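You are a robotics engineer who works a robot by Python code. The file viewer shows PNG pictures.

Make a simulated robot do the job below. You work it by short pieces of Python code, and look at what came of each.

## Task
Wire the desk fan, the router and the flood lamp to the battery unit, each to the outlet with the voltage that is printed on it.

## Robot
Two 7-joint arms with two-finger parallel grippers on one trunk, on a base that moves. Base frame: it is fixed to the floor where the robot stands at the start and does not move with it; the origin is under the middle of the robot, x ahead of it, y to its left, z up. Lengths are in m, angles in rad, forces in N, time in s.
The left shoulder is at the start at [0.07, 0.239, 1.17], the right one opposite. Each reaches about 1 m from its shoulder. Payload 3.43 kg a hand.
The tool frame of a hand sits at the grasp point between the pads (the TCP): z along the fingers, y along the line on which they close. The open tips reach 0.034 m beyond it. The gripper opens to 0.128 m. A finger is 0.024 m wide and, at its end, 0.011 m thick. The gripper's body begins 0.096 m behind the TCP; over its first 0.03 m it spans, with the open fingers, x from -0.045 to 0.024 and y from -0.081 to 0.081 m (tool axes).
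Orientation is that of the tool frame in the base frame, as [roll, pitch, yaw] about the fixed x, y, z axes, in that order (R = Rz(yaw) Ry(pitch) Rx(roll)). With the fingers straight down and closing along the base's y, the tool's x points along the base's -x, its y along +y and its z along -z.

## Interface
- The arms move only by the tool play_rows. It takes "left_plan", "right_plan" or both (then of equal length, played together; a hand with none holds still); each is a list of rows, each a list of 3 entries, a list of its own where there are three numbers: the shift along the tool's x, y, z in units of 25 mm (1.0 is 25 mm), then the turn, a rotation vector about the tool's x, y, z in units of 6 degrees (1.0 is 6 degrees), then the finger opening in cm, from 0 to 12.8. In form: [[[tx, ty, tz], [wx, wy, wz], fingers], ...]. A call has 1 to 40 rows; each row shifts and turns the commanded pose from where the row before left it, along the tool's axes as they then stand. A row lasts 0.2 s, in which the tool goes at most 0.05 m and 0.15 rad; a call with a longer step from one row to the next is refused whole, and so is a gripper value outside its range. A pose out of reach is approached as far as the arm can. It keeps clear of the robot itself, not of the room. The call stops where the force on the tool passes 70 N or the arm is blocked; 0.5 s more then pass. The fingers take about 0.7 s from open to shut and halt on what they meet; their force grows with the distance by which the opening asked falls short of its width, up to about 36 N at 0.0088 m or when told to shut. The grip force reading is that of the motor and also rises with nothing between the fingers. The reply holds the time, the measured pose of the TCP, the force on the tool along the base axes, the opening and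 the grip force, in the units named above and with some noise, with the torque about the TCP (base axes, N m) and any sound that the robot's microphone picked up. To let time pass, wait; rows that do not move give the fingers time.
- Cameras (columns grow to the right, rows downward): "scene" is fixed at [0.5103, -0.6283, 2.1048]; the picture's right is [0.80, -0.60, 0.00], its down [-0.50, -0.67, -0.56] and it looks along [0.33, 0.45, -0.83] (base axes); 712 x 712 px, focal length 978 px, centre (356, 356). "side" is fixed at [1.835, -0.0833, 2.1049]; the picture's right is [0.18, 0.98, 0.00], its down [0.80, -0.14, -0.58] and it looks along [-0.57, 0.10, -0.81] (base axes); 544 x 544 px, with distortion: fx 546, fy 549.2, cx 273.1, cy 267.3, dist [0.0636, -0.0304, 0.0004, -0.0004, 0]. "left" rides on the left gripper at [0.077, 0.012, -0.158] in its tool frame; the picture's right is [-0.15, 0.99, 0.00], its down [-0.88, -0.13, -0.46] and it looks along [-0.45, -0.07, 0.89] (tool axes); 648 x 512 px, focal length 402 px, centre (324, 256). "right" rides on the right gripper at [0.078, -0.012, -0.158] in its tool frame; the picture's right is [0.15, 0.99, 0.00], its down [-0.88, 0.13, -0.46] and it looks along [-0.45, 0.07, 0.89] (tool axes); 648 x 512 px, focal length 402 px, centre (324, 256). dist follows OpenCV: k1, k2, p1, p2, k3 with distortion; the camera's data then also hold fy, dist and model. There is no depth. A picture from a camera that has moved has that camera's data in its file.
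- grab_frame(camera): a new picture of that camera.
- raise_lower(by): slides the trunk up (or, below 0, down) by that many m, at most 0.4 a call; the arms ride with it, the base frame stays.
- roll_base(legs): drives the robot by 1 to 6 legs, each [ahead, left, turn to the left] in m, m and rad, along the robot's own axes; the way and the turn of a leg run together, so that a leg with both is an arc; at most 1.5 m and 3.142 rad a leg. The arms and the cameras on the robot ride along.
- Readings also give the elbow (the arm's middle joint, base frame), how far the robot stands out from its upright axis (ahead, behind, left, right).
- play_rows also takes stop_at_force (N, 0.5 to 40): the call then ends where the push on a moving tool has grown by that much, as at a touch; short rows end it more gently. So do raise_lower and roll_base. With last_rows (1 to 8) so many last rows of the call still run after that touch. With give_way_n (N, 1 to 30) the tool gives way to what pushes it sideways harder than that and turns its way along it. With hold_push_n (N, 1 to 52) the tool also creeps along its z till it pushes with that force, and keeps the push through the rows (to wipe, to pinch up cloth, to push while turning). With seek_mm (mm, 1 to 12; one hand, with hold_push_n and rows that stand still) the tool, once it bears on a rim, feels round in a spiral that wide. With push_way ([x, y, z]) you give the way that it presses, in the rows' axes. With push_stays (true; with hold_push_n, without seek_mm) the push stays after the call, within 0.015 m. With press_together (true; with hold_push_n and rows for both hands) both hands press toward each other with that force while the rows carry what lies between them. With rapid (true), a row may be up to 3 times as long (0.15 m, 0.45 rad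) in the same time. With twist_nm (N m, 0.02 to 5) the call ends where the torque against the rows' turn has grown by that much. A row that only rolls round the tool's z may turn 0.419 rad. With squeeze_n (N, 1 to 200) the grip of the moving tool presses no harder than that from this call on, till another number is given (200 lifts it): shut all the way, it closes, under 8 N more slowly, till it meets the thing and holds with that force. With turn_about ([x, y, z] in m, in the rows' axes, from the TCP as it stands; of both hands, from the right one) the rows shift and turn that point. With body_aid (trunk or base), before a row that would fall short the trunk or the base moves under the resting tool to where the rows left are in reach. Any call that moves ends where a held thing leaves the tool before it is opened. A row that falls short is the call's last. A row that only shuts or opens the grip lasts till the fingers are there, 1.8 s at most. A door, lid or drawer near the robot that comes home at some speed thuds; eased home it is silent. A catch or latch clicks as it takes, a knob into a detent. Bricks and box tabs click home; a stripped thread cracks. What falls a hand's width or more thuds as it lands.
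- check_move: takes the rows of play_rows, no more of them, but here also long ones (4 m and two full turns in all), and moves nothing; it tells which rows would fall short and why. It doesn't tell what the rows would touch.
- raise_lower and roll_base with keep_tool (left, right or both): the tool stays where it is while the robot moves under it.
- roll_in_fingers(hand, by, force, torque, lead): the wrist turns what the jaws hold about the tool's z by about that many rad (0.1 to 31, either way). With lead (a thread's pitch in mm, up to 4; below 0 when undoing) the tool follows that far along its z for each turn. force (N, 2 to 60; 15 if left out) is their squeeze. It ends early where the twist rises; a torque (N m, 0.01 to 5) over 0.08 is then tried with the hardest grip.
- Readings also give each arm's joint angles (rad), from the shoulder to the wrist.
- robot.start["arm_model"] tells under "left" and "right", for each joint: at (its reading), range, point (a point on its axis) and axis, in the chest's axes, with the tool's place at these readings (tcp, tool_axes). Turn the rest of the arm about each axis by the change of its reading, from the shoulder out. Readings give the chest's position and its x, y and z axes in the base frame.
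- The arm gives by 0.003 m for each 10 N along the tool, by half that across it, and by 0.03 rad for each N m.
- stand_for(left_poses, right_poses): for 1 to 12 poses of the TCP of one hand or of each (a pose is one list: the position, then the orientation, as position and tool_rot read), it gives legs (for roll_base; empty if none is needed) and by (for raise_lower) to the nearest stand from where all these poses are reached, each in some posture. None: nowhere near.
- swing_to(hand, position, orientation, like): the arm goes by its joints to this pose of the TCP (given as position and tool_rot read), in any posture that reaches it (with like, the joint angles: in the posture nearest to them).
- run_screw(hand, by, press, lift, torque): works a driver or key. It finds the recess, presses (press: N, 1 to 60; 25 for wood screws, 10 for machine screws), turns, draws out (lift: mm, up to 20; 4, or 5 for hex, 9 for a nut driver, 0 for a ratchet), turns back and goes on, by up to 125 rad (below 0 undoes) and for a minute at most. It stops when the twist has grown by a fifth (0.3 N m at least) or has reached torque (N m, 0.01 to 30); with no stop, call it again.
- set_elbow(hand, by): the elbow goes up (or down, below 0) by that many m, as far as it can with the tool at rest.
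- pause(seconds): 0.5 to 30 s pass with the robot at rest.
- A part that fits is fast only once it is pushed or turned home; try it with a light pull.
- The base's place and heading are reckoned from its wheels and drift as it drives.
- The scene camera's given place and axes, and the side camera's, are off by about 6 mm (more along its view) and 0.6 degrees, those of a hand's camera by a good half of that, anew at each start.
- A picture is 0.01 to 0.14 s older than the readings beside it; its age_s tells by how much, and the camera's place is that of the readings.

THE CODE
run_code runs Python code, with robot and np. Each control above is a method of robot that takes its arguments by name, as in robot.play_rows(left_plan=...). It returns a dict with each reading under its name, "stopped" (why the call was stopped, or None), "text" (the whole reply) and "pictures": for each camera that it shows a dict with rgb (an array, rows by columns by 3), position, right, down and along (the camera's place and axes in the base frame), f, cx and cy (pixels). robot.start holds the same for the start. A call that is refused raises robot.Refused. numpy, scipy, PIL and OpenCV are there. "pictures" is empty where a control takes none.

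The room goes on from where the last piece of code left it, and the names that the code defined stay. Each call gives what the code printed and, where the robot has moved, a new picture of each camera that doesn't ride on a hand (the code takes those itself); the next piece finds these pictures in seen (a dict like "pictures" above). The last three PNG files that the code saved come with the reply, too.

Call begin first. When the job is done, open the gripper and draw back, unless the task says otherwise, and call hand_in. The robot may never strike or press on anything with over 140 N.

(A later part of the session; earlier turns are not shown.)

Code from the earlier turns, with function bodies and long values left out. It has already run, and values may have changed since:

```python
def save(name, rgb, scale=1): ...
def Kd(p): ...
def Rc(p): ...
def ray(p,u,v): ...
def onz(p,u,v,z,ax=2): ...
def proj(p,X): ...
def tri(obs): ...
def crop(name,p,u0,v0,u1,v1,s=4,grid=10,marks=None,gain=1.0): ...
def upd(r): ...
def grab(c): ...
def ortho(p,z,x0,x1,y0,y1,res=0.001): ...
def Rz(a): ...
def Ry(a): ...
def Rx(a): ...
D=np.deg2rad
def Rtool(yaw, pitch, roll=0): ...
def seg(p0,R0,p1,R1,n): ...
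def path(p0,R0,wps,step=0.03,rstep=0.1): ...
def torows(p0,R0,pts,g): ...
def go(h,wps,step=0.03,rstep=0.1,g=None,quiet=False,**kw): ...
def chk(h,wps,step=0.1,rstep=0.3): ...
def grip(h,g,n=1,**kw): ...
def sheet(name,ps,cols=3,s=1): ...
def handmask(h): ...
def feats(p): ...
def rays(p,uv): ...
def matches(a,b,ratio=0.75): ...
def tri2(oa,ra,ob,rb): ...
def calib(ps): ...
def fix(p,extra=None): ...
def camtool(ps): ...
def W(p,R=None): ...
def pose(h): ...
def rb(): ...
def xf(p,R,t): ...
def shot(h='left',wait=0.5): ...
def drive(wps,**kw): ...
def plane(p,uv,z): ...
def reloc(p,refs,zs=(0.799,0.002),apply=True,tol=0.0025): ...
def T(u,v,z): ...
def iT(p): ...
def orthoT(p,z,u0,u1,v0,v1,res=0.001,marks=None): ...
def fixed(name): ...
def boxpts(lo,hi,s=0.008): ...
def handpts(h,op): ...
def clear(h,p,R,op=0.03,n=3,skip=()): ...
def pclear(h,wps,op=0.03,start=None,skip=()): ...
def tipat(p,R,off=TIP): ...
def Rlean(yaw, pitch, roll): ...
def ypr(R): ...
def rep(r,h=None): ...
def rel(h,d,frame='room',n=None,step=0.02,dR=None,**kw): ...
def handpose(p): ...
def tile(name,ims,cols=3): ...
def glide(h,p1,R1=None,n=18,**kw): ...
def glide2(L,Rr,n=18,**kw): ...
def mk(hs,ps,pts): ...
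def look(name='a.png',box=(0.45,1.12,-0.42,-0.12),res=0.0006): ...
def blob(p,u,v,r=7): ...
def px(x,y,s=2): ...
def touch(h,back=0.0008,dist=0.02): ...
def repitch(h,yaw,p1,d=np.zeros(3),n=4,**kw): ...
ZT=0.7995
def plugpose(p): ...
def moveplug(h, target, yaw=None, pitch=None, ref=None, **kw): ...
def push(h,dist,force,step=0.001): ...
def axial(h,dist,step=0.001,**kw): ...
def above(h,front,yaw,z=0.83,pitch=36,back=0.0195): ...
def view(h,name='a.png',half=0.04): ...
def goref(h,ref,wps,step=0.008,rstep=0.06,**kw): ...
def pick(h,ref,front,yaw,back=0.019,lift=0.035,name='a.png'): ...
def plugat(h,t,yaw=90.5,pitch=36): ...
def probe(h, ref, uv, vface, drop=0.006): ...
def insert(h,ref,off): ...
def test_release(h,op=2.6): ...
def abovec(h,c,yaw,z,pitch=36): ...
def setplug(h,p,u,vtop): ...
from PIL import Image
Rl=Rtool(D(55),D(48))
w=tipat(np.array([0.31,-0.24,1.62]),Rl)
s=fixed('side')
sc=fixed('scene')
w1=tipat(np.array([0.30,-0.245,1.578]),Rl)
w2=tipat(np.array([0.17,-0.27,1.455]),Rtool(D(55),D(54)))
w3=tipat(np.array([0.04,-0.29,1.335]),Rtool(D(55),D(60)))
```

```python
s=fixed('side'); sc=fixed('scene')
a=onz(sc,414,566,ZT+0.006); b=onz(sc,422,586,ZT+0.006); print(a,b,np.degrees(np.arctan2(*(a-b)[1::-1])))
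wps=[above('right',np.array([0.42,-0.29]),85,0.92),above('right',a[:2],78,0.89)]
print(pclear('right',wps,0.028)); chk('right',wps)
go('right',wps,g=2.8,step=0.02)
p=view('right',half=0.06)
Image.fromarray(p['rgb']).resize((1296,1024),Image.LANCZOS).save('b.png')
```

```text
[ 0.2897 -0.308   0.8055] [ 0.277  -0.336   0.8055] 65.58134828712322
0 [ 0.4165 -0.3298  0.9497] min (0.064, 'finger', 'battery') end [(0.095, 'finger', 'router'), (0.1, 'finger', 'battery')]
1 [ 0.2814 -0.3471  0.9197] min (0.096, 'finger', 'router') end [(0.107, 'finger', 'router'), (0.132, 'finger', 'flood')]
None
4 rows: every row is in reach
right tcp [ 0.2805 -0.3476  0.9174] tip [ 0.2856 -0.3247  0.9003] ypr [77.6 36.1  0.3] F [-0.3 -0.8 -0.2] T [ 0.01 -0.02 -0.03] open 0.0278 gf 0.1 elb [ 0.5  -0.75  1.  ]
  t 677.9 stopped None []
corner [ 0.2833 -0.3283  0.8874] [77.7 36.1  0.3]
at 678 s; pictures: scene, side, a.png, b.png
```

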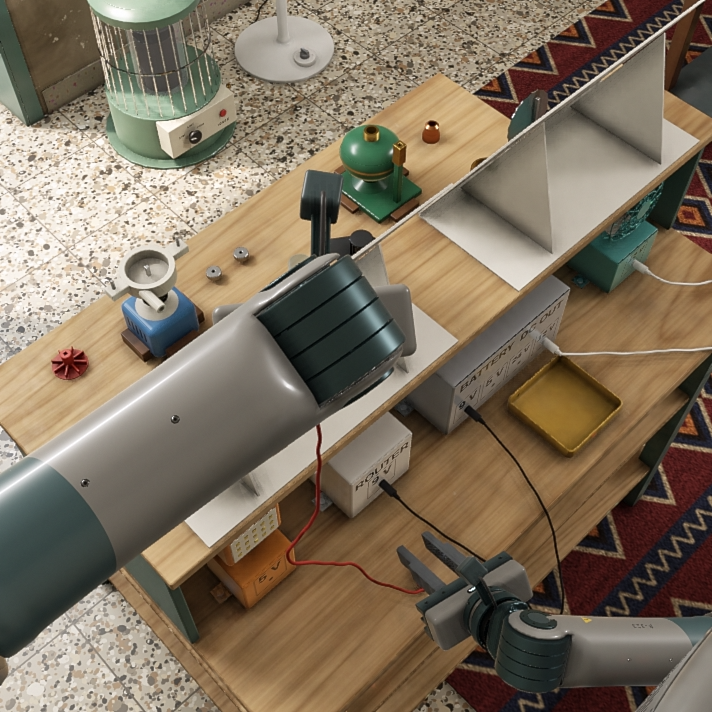

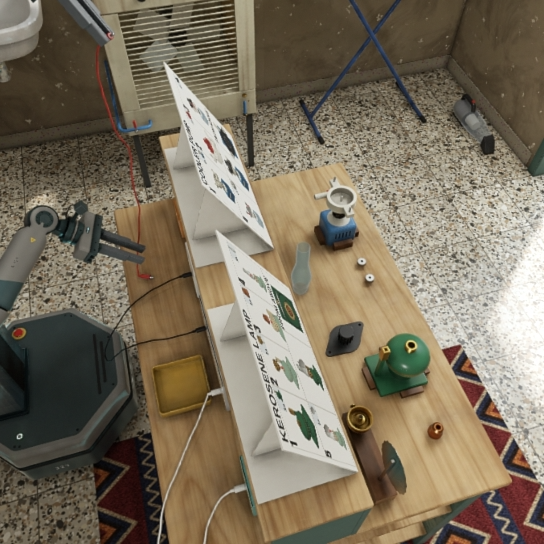

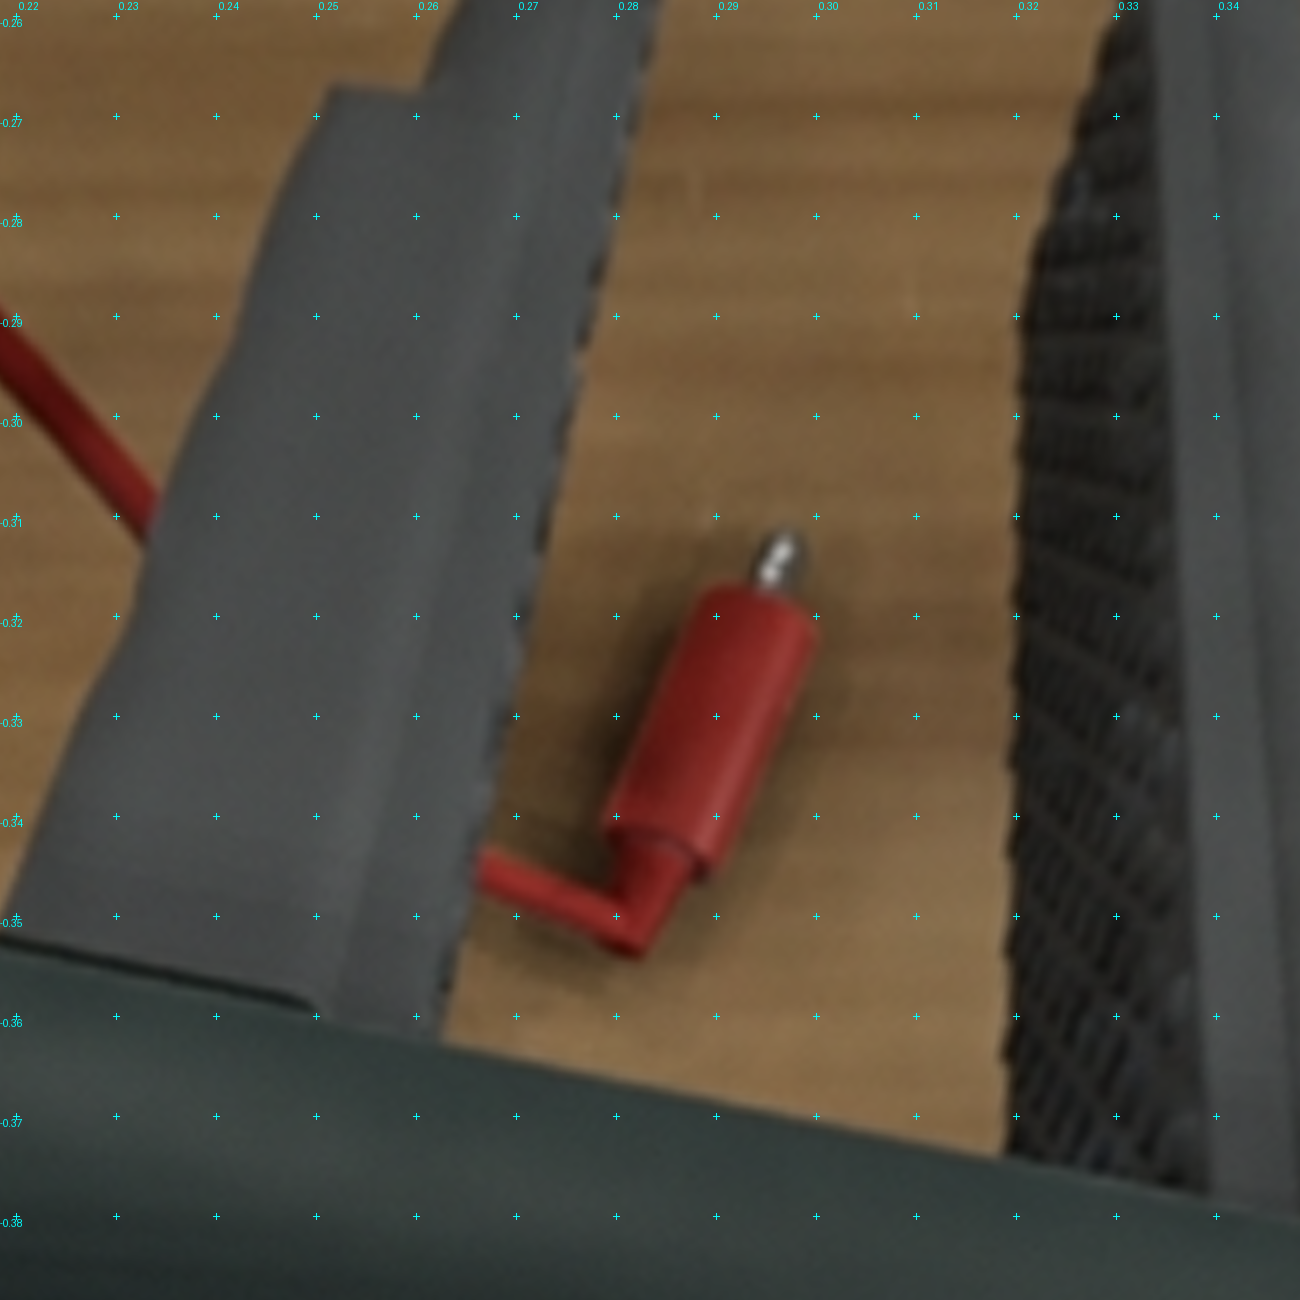

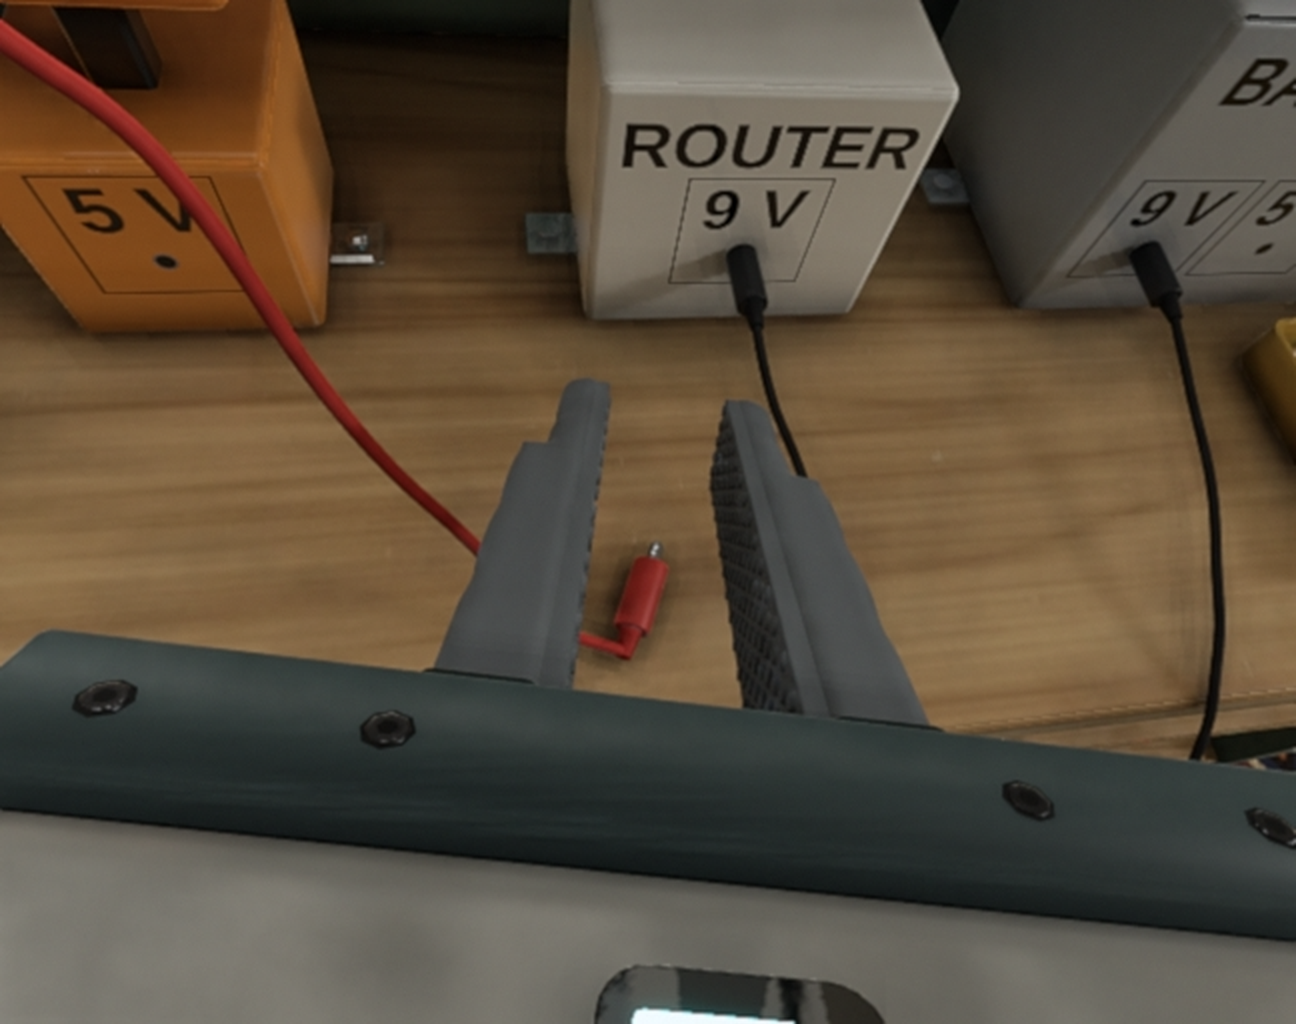

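```python
wps=[above('right',np.array([0.2945,-0.3195]),67,0.83)]
print(pclear('right',wps,0.026))
go('right',wps,step=0.015,g=2.5)
p=view('right')
Image.fromarray(p['rgb']).resize((1296,1024),Image.LANCZOS).save('b.png')
```

```text
0 [ 0.2789 -0.3563  0.8597] min (0.109, 'finger', 'router') end [(0.113, 'finger', 'router'), (0.141, 'finger', 'flood')]
None
right tcp [ 0.277  -0.355   0.8579] tip [ 0.286  -0.3333  0.8409] ypr [67.2 35.9 -0.1] F [-0.4 -1.4 -0.4] T [-0.01 -0.01  0.  ] open 0.0245 gf 0.0 elb [ 0.46 -0.76  0.99]
  t 679.8 stopped None []
corner [ 0.2852 -0.3375  0.829 ] [67.1 35.8 -0.1]
at 680 s; pictures: scene, side, a.png, b.png
```

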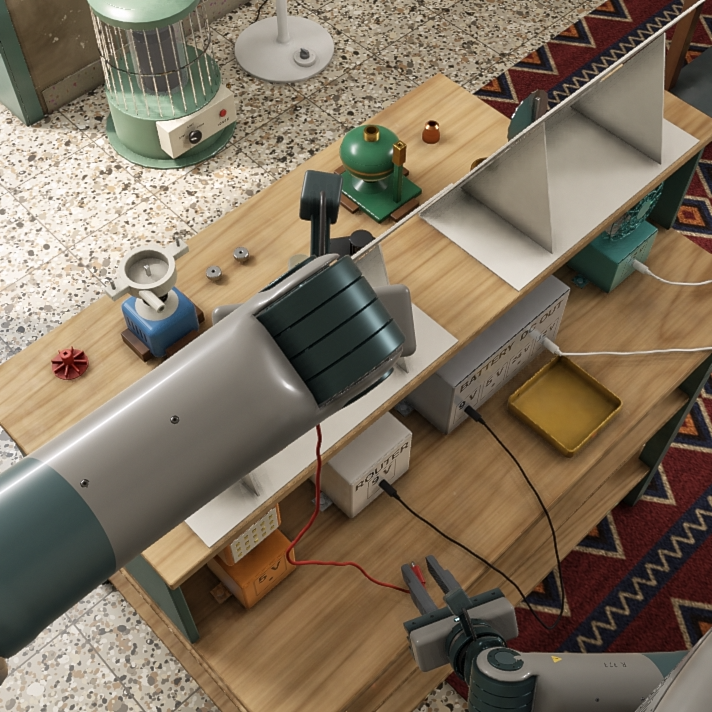

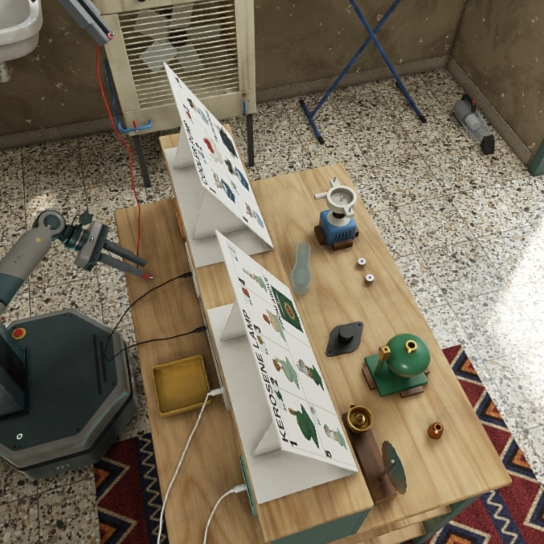

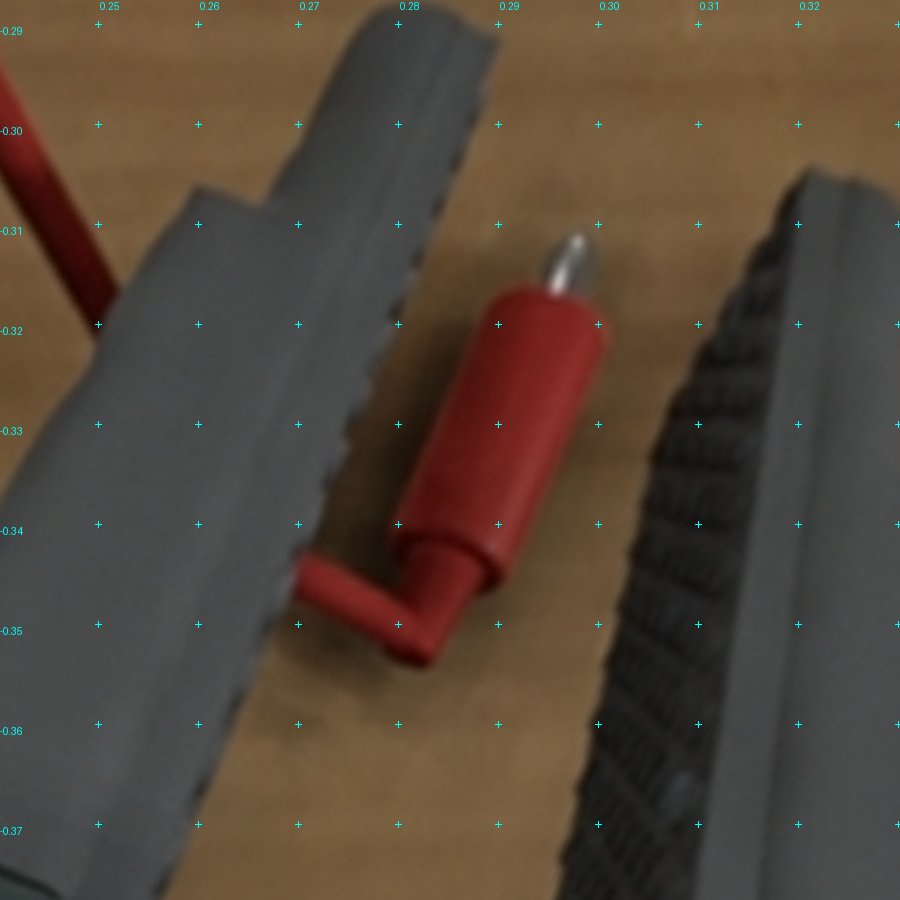

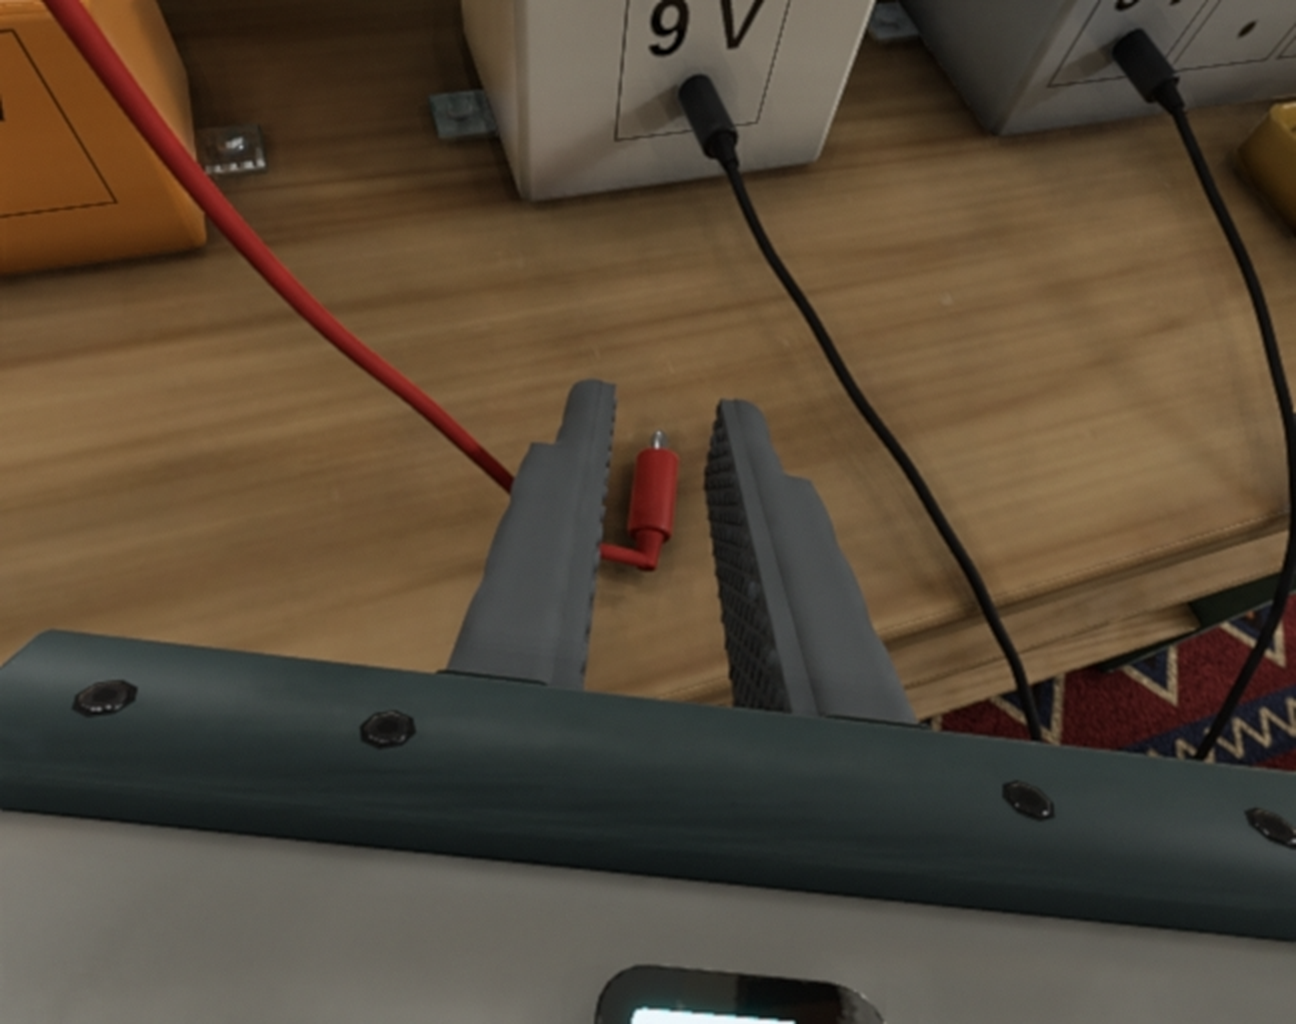

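```python
w=tipat(np.array([0.10,-0.285,1.375]),Rtool(D(55),D(58)))
chk('left',[w]); print(pclear('left',[w],0.012))
glide('left',w[0],w[1],n=20)
robot.pause(seconds=1.5)
p=view('right')
Image.fromarray(p['rgb']).resize((1296,1024),Image.LANCZOS).save('b.png')
```

```text
2 rows: every row is in reach
0 [ 0.0912 -0.2976  1.3996] min (0.09, 'finger', 'card5') end [(0.09, 'finger', 'card5'), (0.106, 'finger', 'card_top')]
None
left tcp [ 0.0932 -0.297   1.4002] tip [ 0.1019 -0.2844  1.3756] ypr [55.3 58.2  0.1] F [ 0.4 -0.5  0.1] T [-0.01  0.02  0.  ] open 0.0117 gf 22.9 elb [-0.31 -0.42  1.57]
  t 685.4 stopped None []
corner [ 0.2851 -0.3375  0.829 ] [67.1 35.8 -0.1]
at 688 s; pictures: scene, side, a.png, b.png
```

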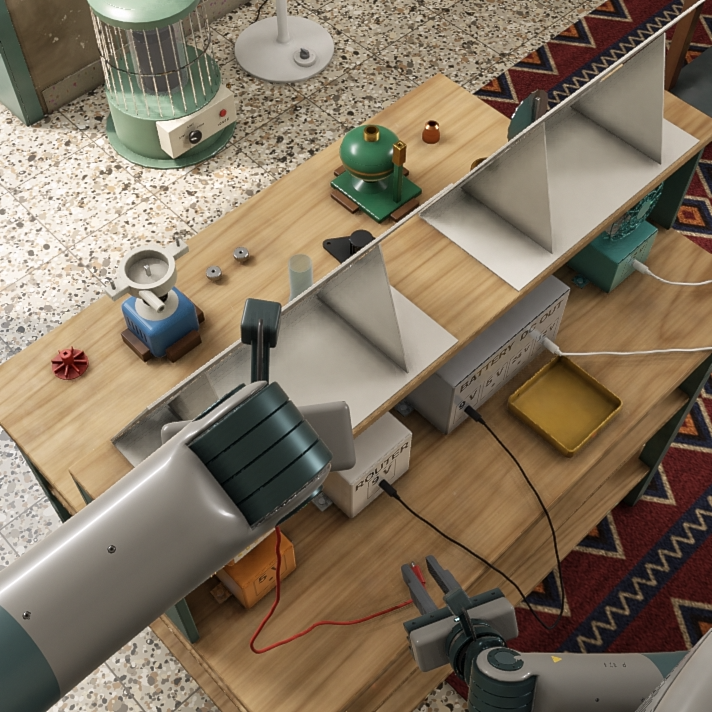

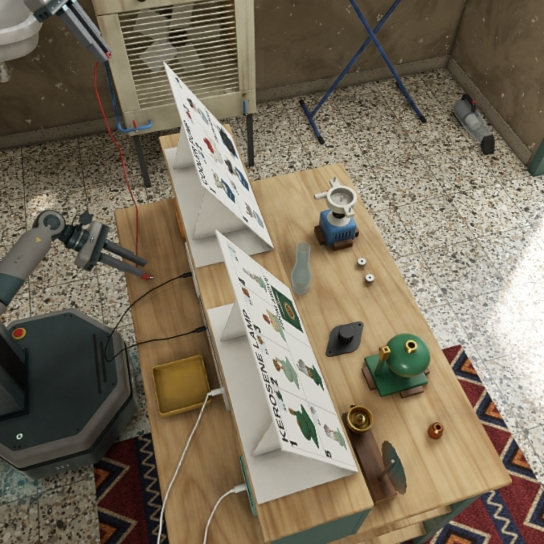

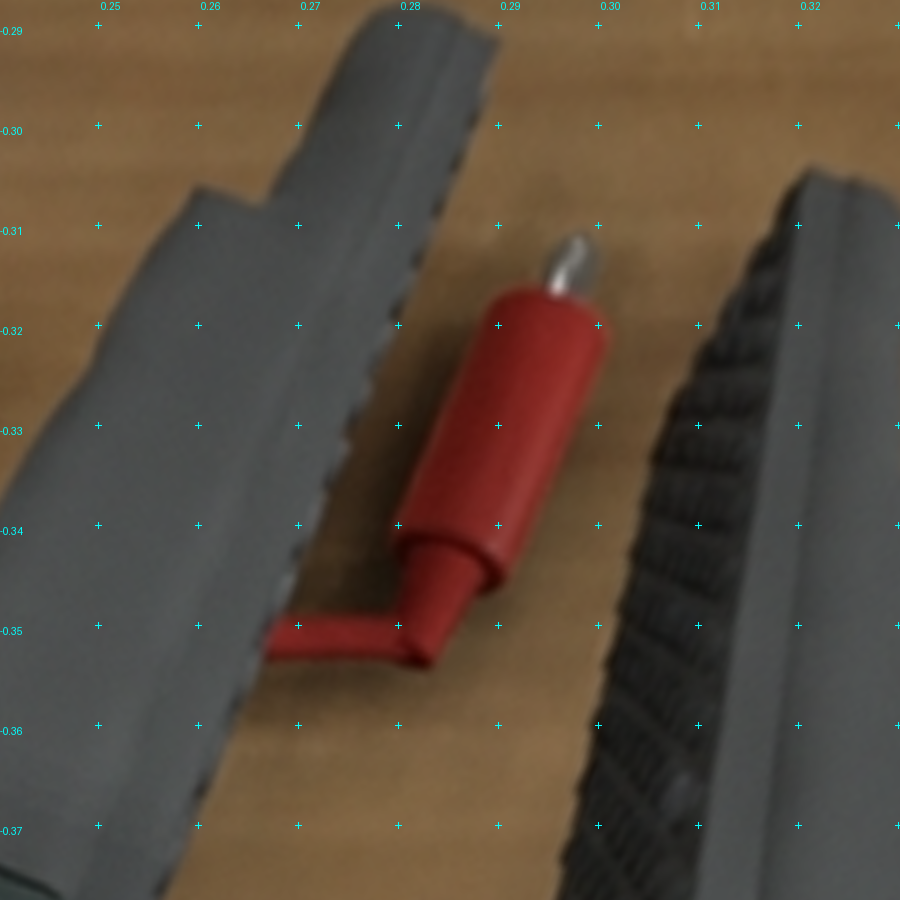

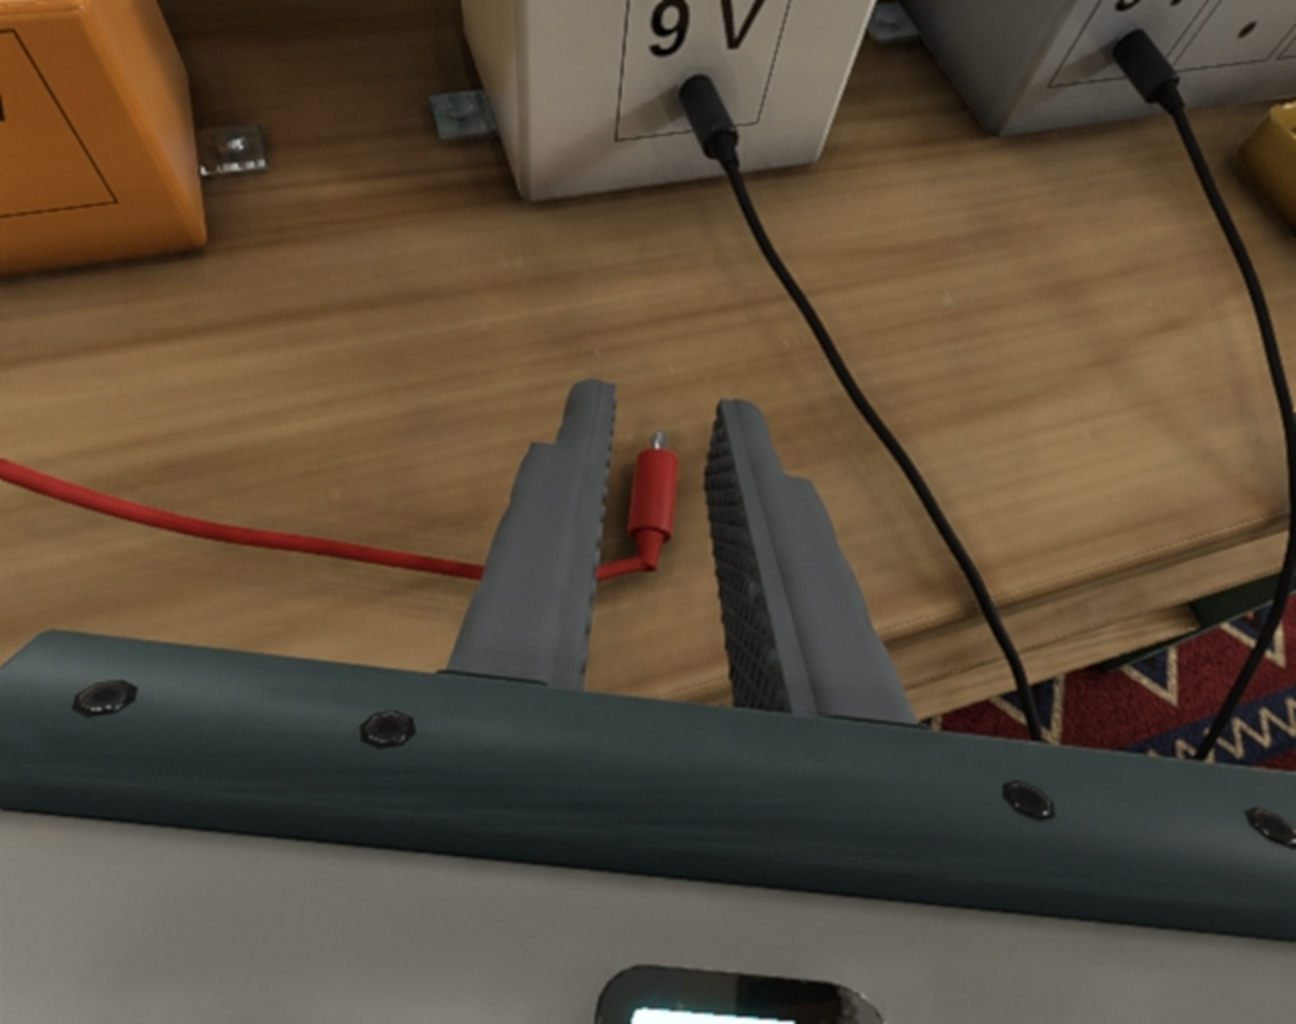

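```python
pg,pl=pick('right',p,np.array([0.2950,-0.3200]),67)
```

```text
right tcp [ 0.2808 -0.3551  0.8387] tip [ 0.2899 -0.3334  0.8217] ypr [67.1 35.9 -0. ] F [0.1 0.8 0. ] T [ 0.01 -0.   -0.03] open 0.0245 gf 0.1 elb [ 0.46 -0.76  0.99]
  t 688.6 stopped None []
touch True corner [ 0.2892 -0.3346  0.7989] F [ 0.1 -0.   0.4]
right tcp [ 0.2816 -0.3565  0.8296] tip [ 0.2907 -0.3349  0.8126] ypr [67.2 35.9  0. ] F [ 0.2 -0.5 -0.3] T [-0.02  0.01 -0.02] open 0.0113 gf 36.4 elb [ 0.46 -0.75  0.99]
  t 691.7 stopped None []
right tcp [ 0.2786 -0.3547  0.8653] tip [ 0.2877 -0.333   0.8483] ypr [67.2 35.9  0. ] F [-0.8 -0.9 -0.9] T [-0.02  0.02  0.  ] open 0.0113 gf 35.7 elb [ 0.46 -0.76  0.99]
  t 693.7 stopped None []
at 694 s; pictures: scene, side, a.png
```

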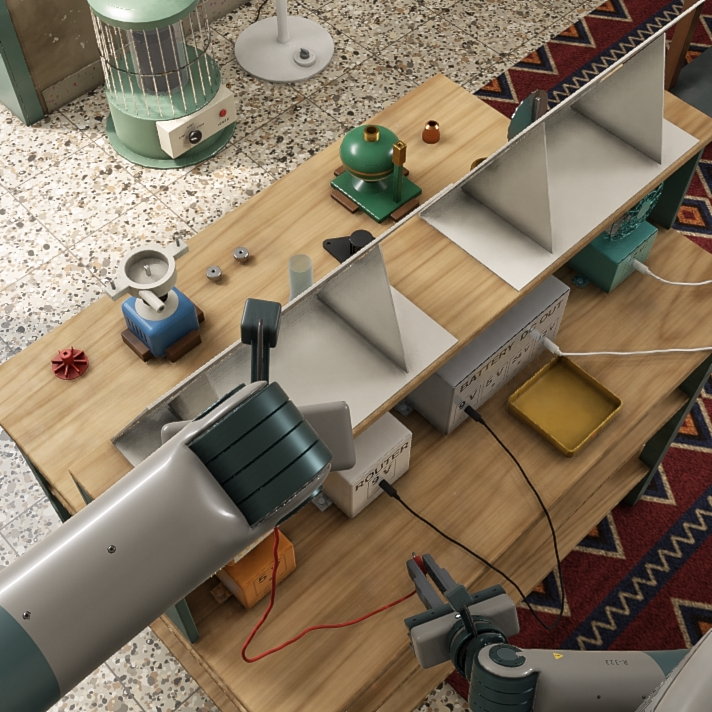

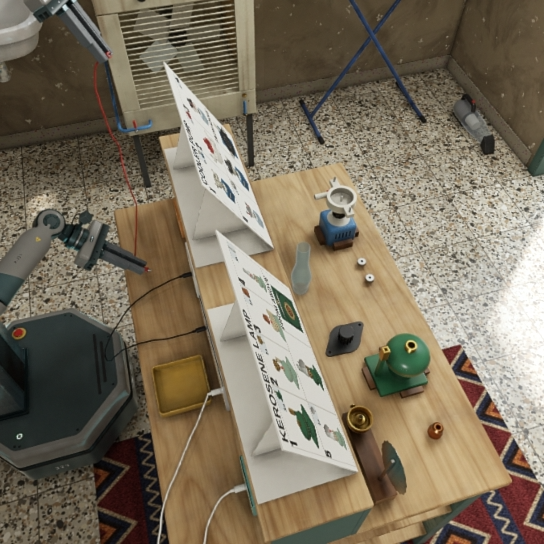

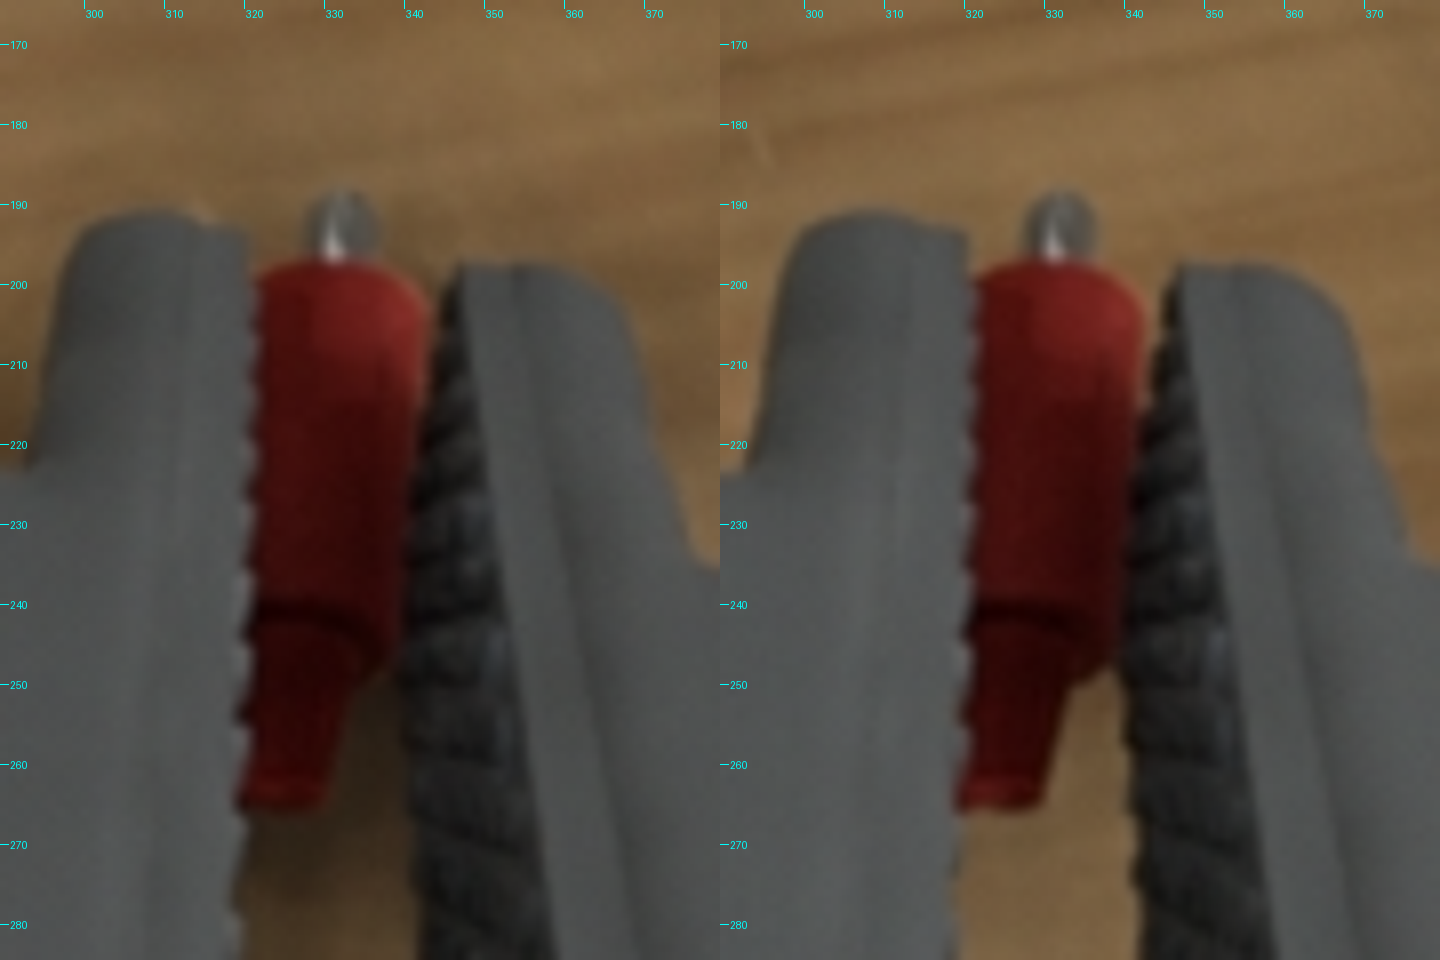

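```python
setplug('right',pg,332.3,188.2)
RA=[plugat('right',[0.33,-0.28,0.93],80),plugat('right',[0.48,-0.26,0.96],85)]
RB=[plugat('right',[0.70,-0.26,0.96],85)]
LA=[tipat(np.array([0.10,-0.32,1.22]),Rtool(D(90),D(65))),tipat(np.array([0.09,-0.33,1.08]),Rtool(D(115),D(75)))]
LB=[tipat(np.array([0.09,-0.32,0.92]),Rtool(D(125),D(85))),tipat(np.array([0.09,-0.31,0.83]),Rtool(D(125),D(90)))]
LC=[abovec('left',np.array([0.09,-0.31]),125,0.80),abovec('left',np.array([0.132,-0.26]),90.5,0.835)]
pclear('right',RA+RB,0.012); chk('right',RA+RB)
pclear('left',LA+LB+LC,0.012); chk('left',LA+LB+LC)
```

```text
tip in tool [ 0.0085 -0.0001  0.0532] [0.5848 0.0022 0.8111] ahead of corner 0.027505184095822418
0 [ 0.3218 -0.3273  0.9544] min (0.093, 'finger', 'router') end [(0.094, 'finger', 'router'), (0.121, 'finger', 'shelf')]
1 [ 0.476  -0.3078  0.9844] min (0.083, 'finger', 'battery') end [(0.083, 'finger', 'battery'), (0.088, 'finger', 'shelf')]
2 [ 0.696  -0.3078  0.9844] min (0.082, 'finger', 'battery') end [(0.082, 'finger', 'battery'), (0.088, 'finger', 'shelf')]
7 rows: every row is in reach
0 [ 0.1    -0.3323  1.2463] min (0.085, 'finger', 'card5') end [(0.117, 'finger', 'card3'), (0.118, 'finger', 'card4')]
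1 [ 0.0932 -0.3368  1.108 ] min (0.071, 'cam', 'card4') end [(0.071, 'cam', 'card4'), (0.072, 'cam', 'card5')]
2 [ 0.0914 -0.3221  0.9489] min (0.034, 'cam', 'card1') end [(0.034, 'cam', 'card1'), (0.034, 'cam', 'card0')]
3 [ 0.09  -0.31   0.859] min (0.002, 'cam', 'shelf') end [(0.002, 'cam', 'shelf'), (0.012, 'cam', 'card0')]
4 [ 0.1017 -0.3268  0.8297] min (0.02, 'cam', 'shelf') end [(0.086, 'finger', 'flood'), (0.113, 'finger', 'side1')]
5 [ 0.1322 -0.2805  0.8647] min (0.043, 'finger', 'flood') end [(0.043, 'finger', 'flood'), (0.101, 'finger', 'side1')]
15 rows: left hand would fall short: row 3, 11, 12, 13, 14, 15 (row 3: joint 4 at its end (1 is at the shoulder); short by 0.036 m and 0.14 rad; another posture of the arm reaches the last pose; with body_aid the robot looks for a place from which the rows are in reach)
at 694 s; pictures: scene, side
```

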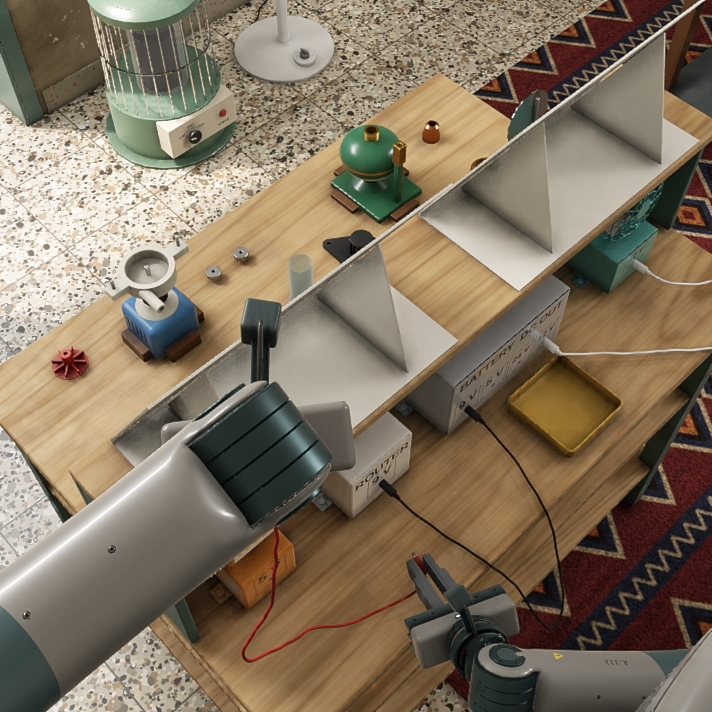

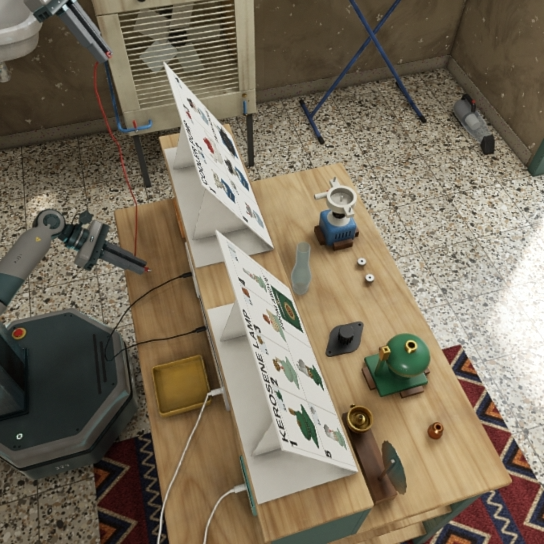

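```python
am=robot.start['arm_model']['left']
print(am.keys() if isinstance(am,dict) else type(am))
try:
    print([j['range'] for j in am['joints']])
except Exception as e: print(am)
r=robot.pause(seconds=0.5); print(r['left_joint angles'], r['right_joint angles'])
def T(u,v,z,y,p): return tipat(np.array([u,v,z]),Rtool(D(y),D(p)))
for name,path in {
 'a':[T(0.12,-0.30,1.25,60,72),T(0.12,-0.32,1.10,90,72),T(0.10,-0.33,0.92,120,78),T(0.10,-0.32,0.82,135,85)],
 'b':[T(0.15,-0.30,1.25,60,72),T(0.15,-0.32,1.10,80,72),T(0.13,-0.33,0.92,90,75),T(0.13,-0.33,0.82,90,80)],
}.items():
    print(name); pclear('left',path,0.012); chk('left',path)
    y=135 if name=='a' else 90
    chk('left',path+[abovec('left',np.array([0.11,-0.32]),y,0.80)])
    chk('left',path+[abovec('left',np.array([0.11,-0.32]),y,0.80),abovec('left',np.array([0.132,-0.235]),90.5,0.835)])
```

```text
dict_keys(['at', 'range', 'point', 'axis', 'slides', 'tcp', 'tool_axes'])
{'at': [1.92754, 0.66131, -1.41058, 1.25123, -1.40848, 2.01202, -2.49128], 'range': [[-1.15192, 2.96706], [-0.40143, 2.56563], [-2.56563, 2.56563], [0.03491, 2.51327], [-2.86234, 2.86234], [-2.00713, 2.00713], [-3.00197, 3.00197]], 'point': [[0.0649, 0.1626, 0.0007], [0.0649, 0.2388, 0.0008], [0.1598, 0.3177, 0.0367], [0.3979, 0.4764, 0.1322], [0.4927, 0.4445, 0.1837], [0.6568, 0.3193, 0.2827], [0.6572, 0.3193, 0.2277]], 'axis': [[0.0, -1.0, -0.0006], [-0.3533, -0.0005, 0.9355], [-0.7383, -0.614, -0.2791], [0.4404, -0.1254, -0.889], [-0.7169, 0.547, -0.4324], [0.6046, 0.7965, 0.0053], [-0.0079, -0.0007, 1.0]], 'slides': [False, False, False, False, False, False, False], 'tcp': [0.6587, 0.3194, 0.0467], 'tool_axes': [[-1.0, -0.001, -0.0079], [-0.001, 1.0, 0.0007], [0.0079, 0.0007, -1.0]]}
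[2.044, 0.812, -1.491, 2.372, -1.515, 1.328, 1.04] [-0.148, 0.082, -0.864, 1.861, -0.956, -1.386, -1.874]
a
Traceback (most recent call last):
  File "code96", line 12, in <module>
    print(name); pclear('left',path,0.012); chk('left',path)
                 ~~~~~~^^^^^^^^^^^^^^^^^^^
  File "code17", line 43, in pclear
    pts=path(p0,R0,[w],0.02,0.12); res=sorted(sum([clear(h,p,R,op,1,skip) for p,R in pts],[])); p0,R0=pts[-1]
TypeError: 'list' object is not callable
at 695 s; pictures: scene, side
```

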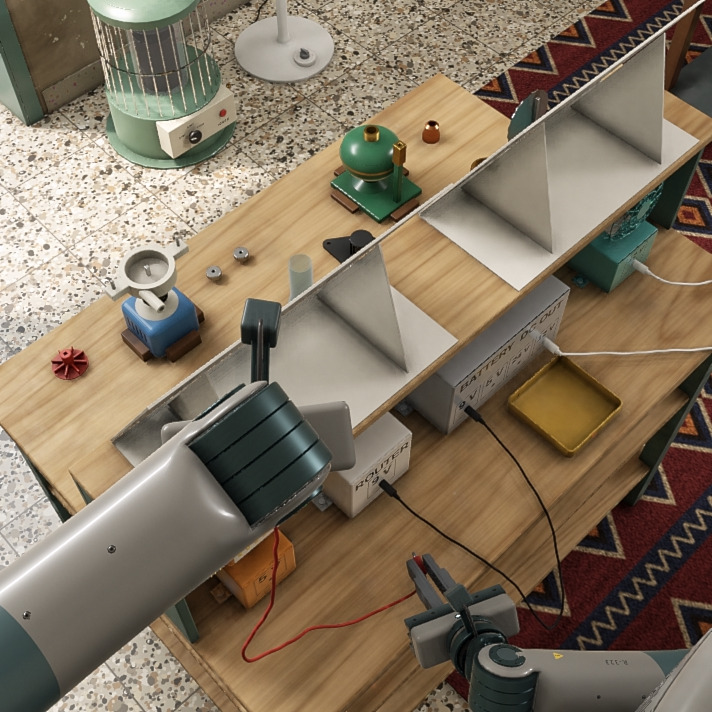

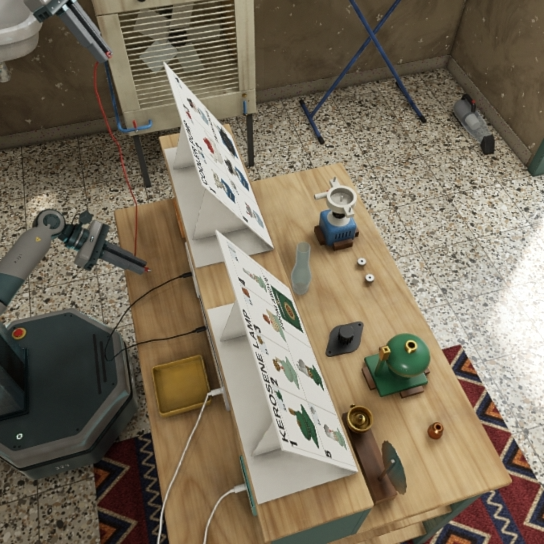

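```python
import linecache,re,types
srcs={k:''.join(v[2]) for k,v in linecache.cache.items() if str(k).startswith('code') and len(v)>2}
print(len(srcs))
for k,v in srcs.items():
    for m in re.finditer(r'^def (path|T)\(.*?(?=^\S)',v,re.S|re.M): print(k,'\n',m.group(0))
names=set()
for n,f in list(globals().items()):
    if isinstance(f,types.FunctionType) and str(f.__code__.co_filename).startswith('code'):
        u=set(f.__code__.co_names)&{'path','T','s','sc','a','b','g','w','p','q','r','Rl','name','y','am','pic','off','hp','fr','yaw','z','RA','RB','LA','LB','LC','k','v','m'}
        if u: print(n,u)
```

```text
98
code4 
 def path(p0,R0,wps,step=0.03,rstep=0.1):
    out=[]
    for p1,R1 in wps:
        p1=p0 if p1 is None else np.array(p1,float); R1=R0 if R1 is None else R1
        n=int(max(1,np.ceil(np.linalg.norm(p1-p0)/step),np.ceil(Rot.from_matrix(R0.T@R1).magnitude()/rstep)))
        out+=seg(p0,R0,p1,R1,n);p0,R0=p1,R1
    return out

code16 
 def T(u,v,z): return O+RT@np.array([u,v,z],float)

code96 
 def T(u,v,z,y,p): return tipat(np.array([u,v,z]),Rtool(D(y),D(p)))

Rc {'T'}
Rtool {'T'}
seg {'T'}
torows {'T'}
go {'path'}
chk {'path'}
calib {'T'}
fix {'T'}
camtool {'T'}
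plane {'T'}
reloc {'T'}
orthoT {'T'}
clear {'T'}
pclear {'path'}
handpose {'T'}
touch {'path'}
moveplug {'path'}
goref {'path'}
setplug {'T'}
at 695 s; pictures: none, as the robot has not moved
```

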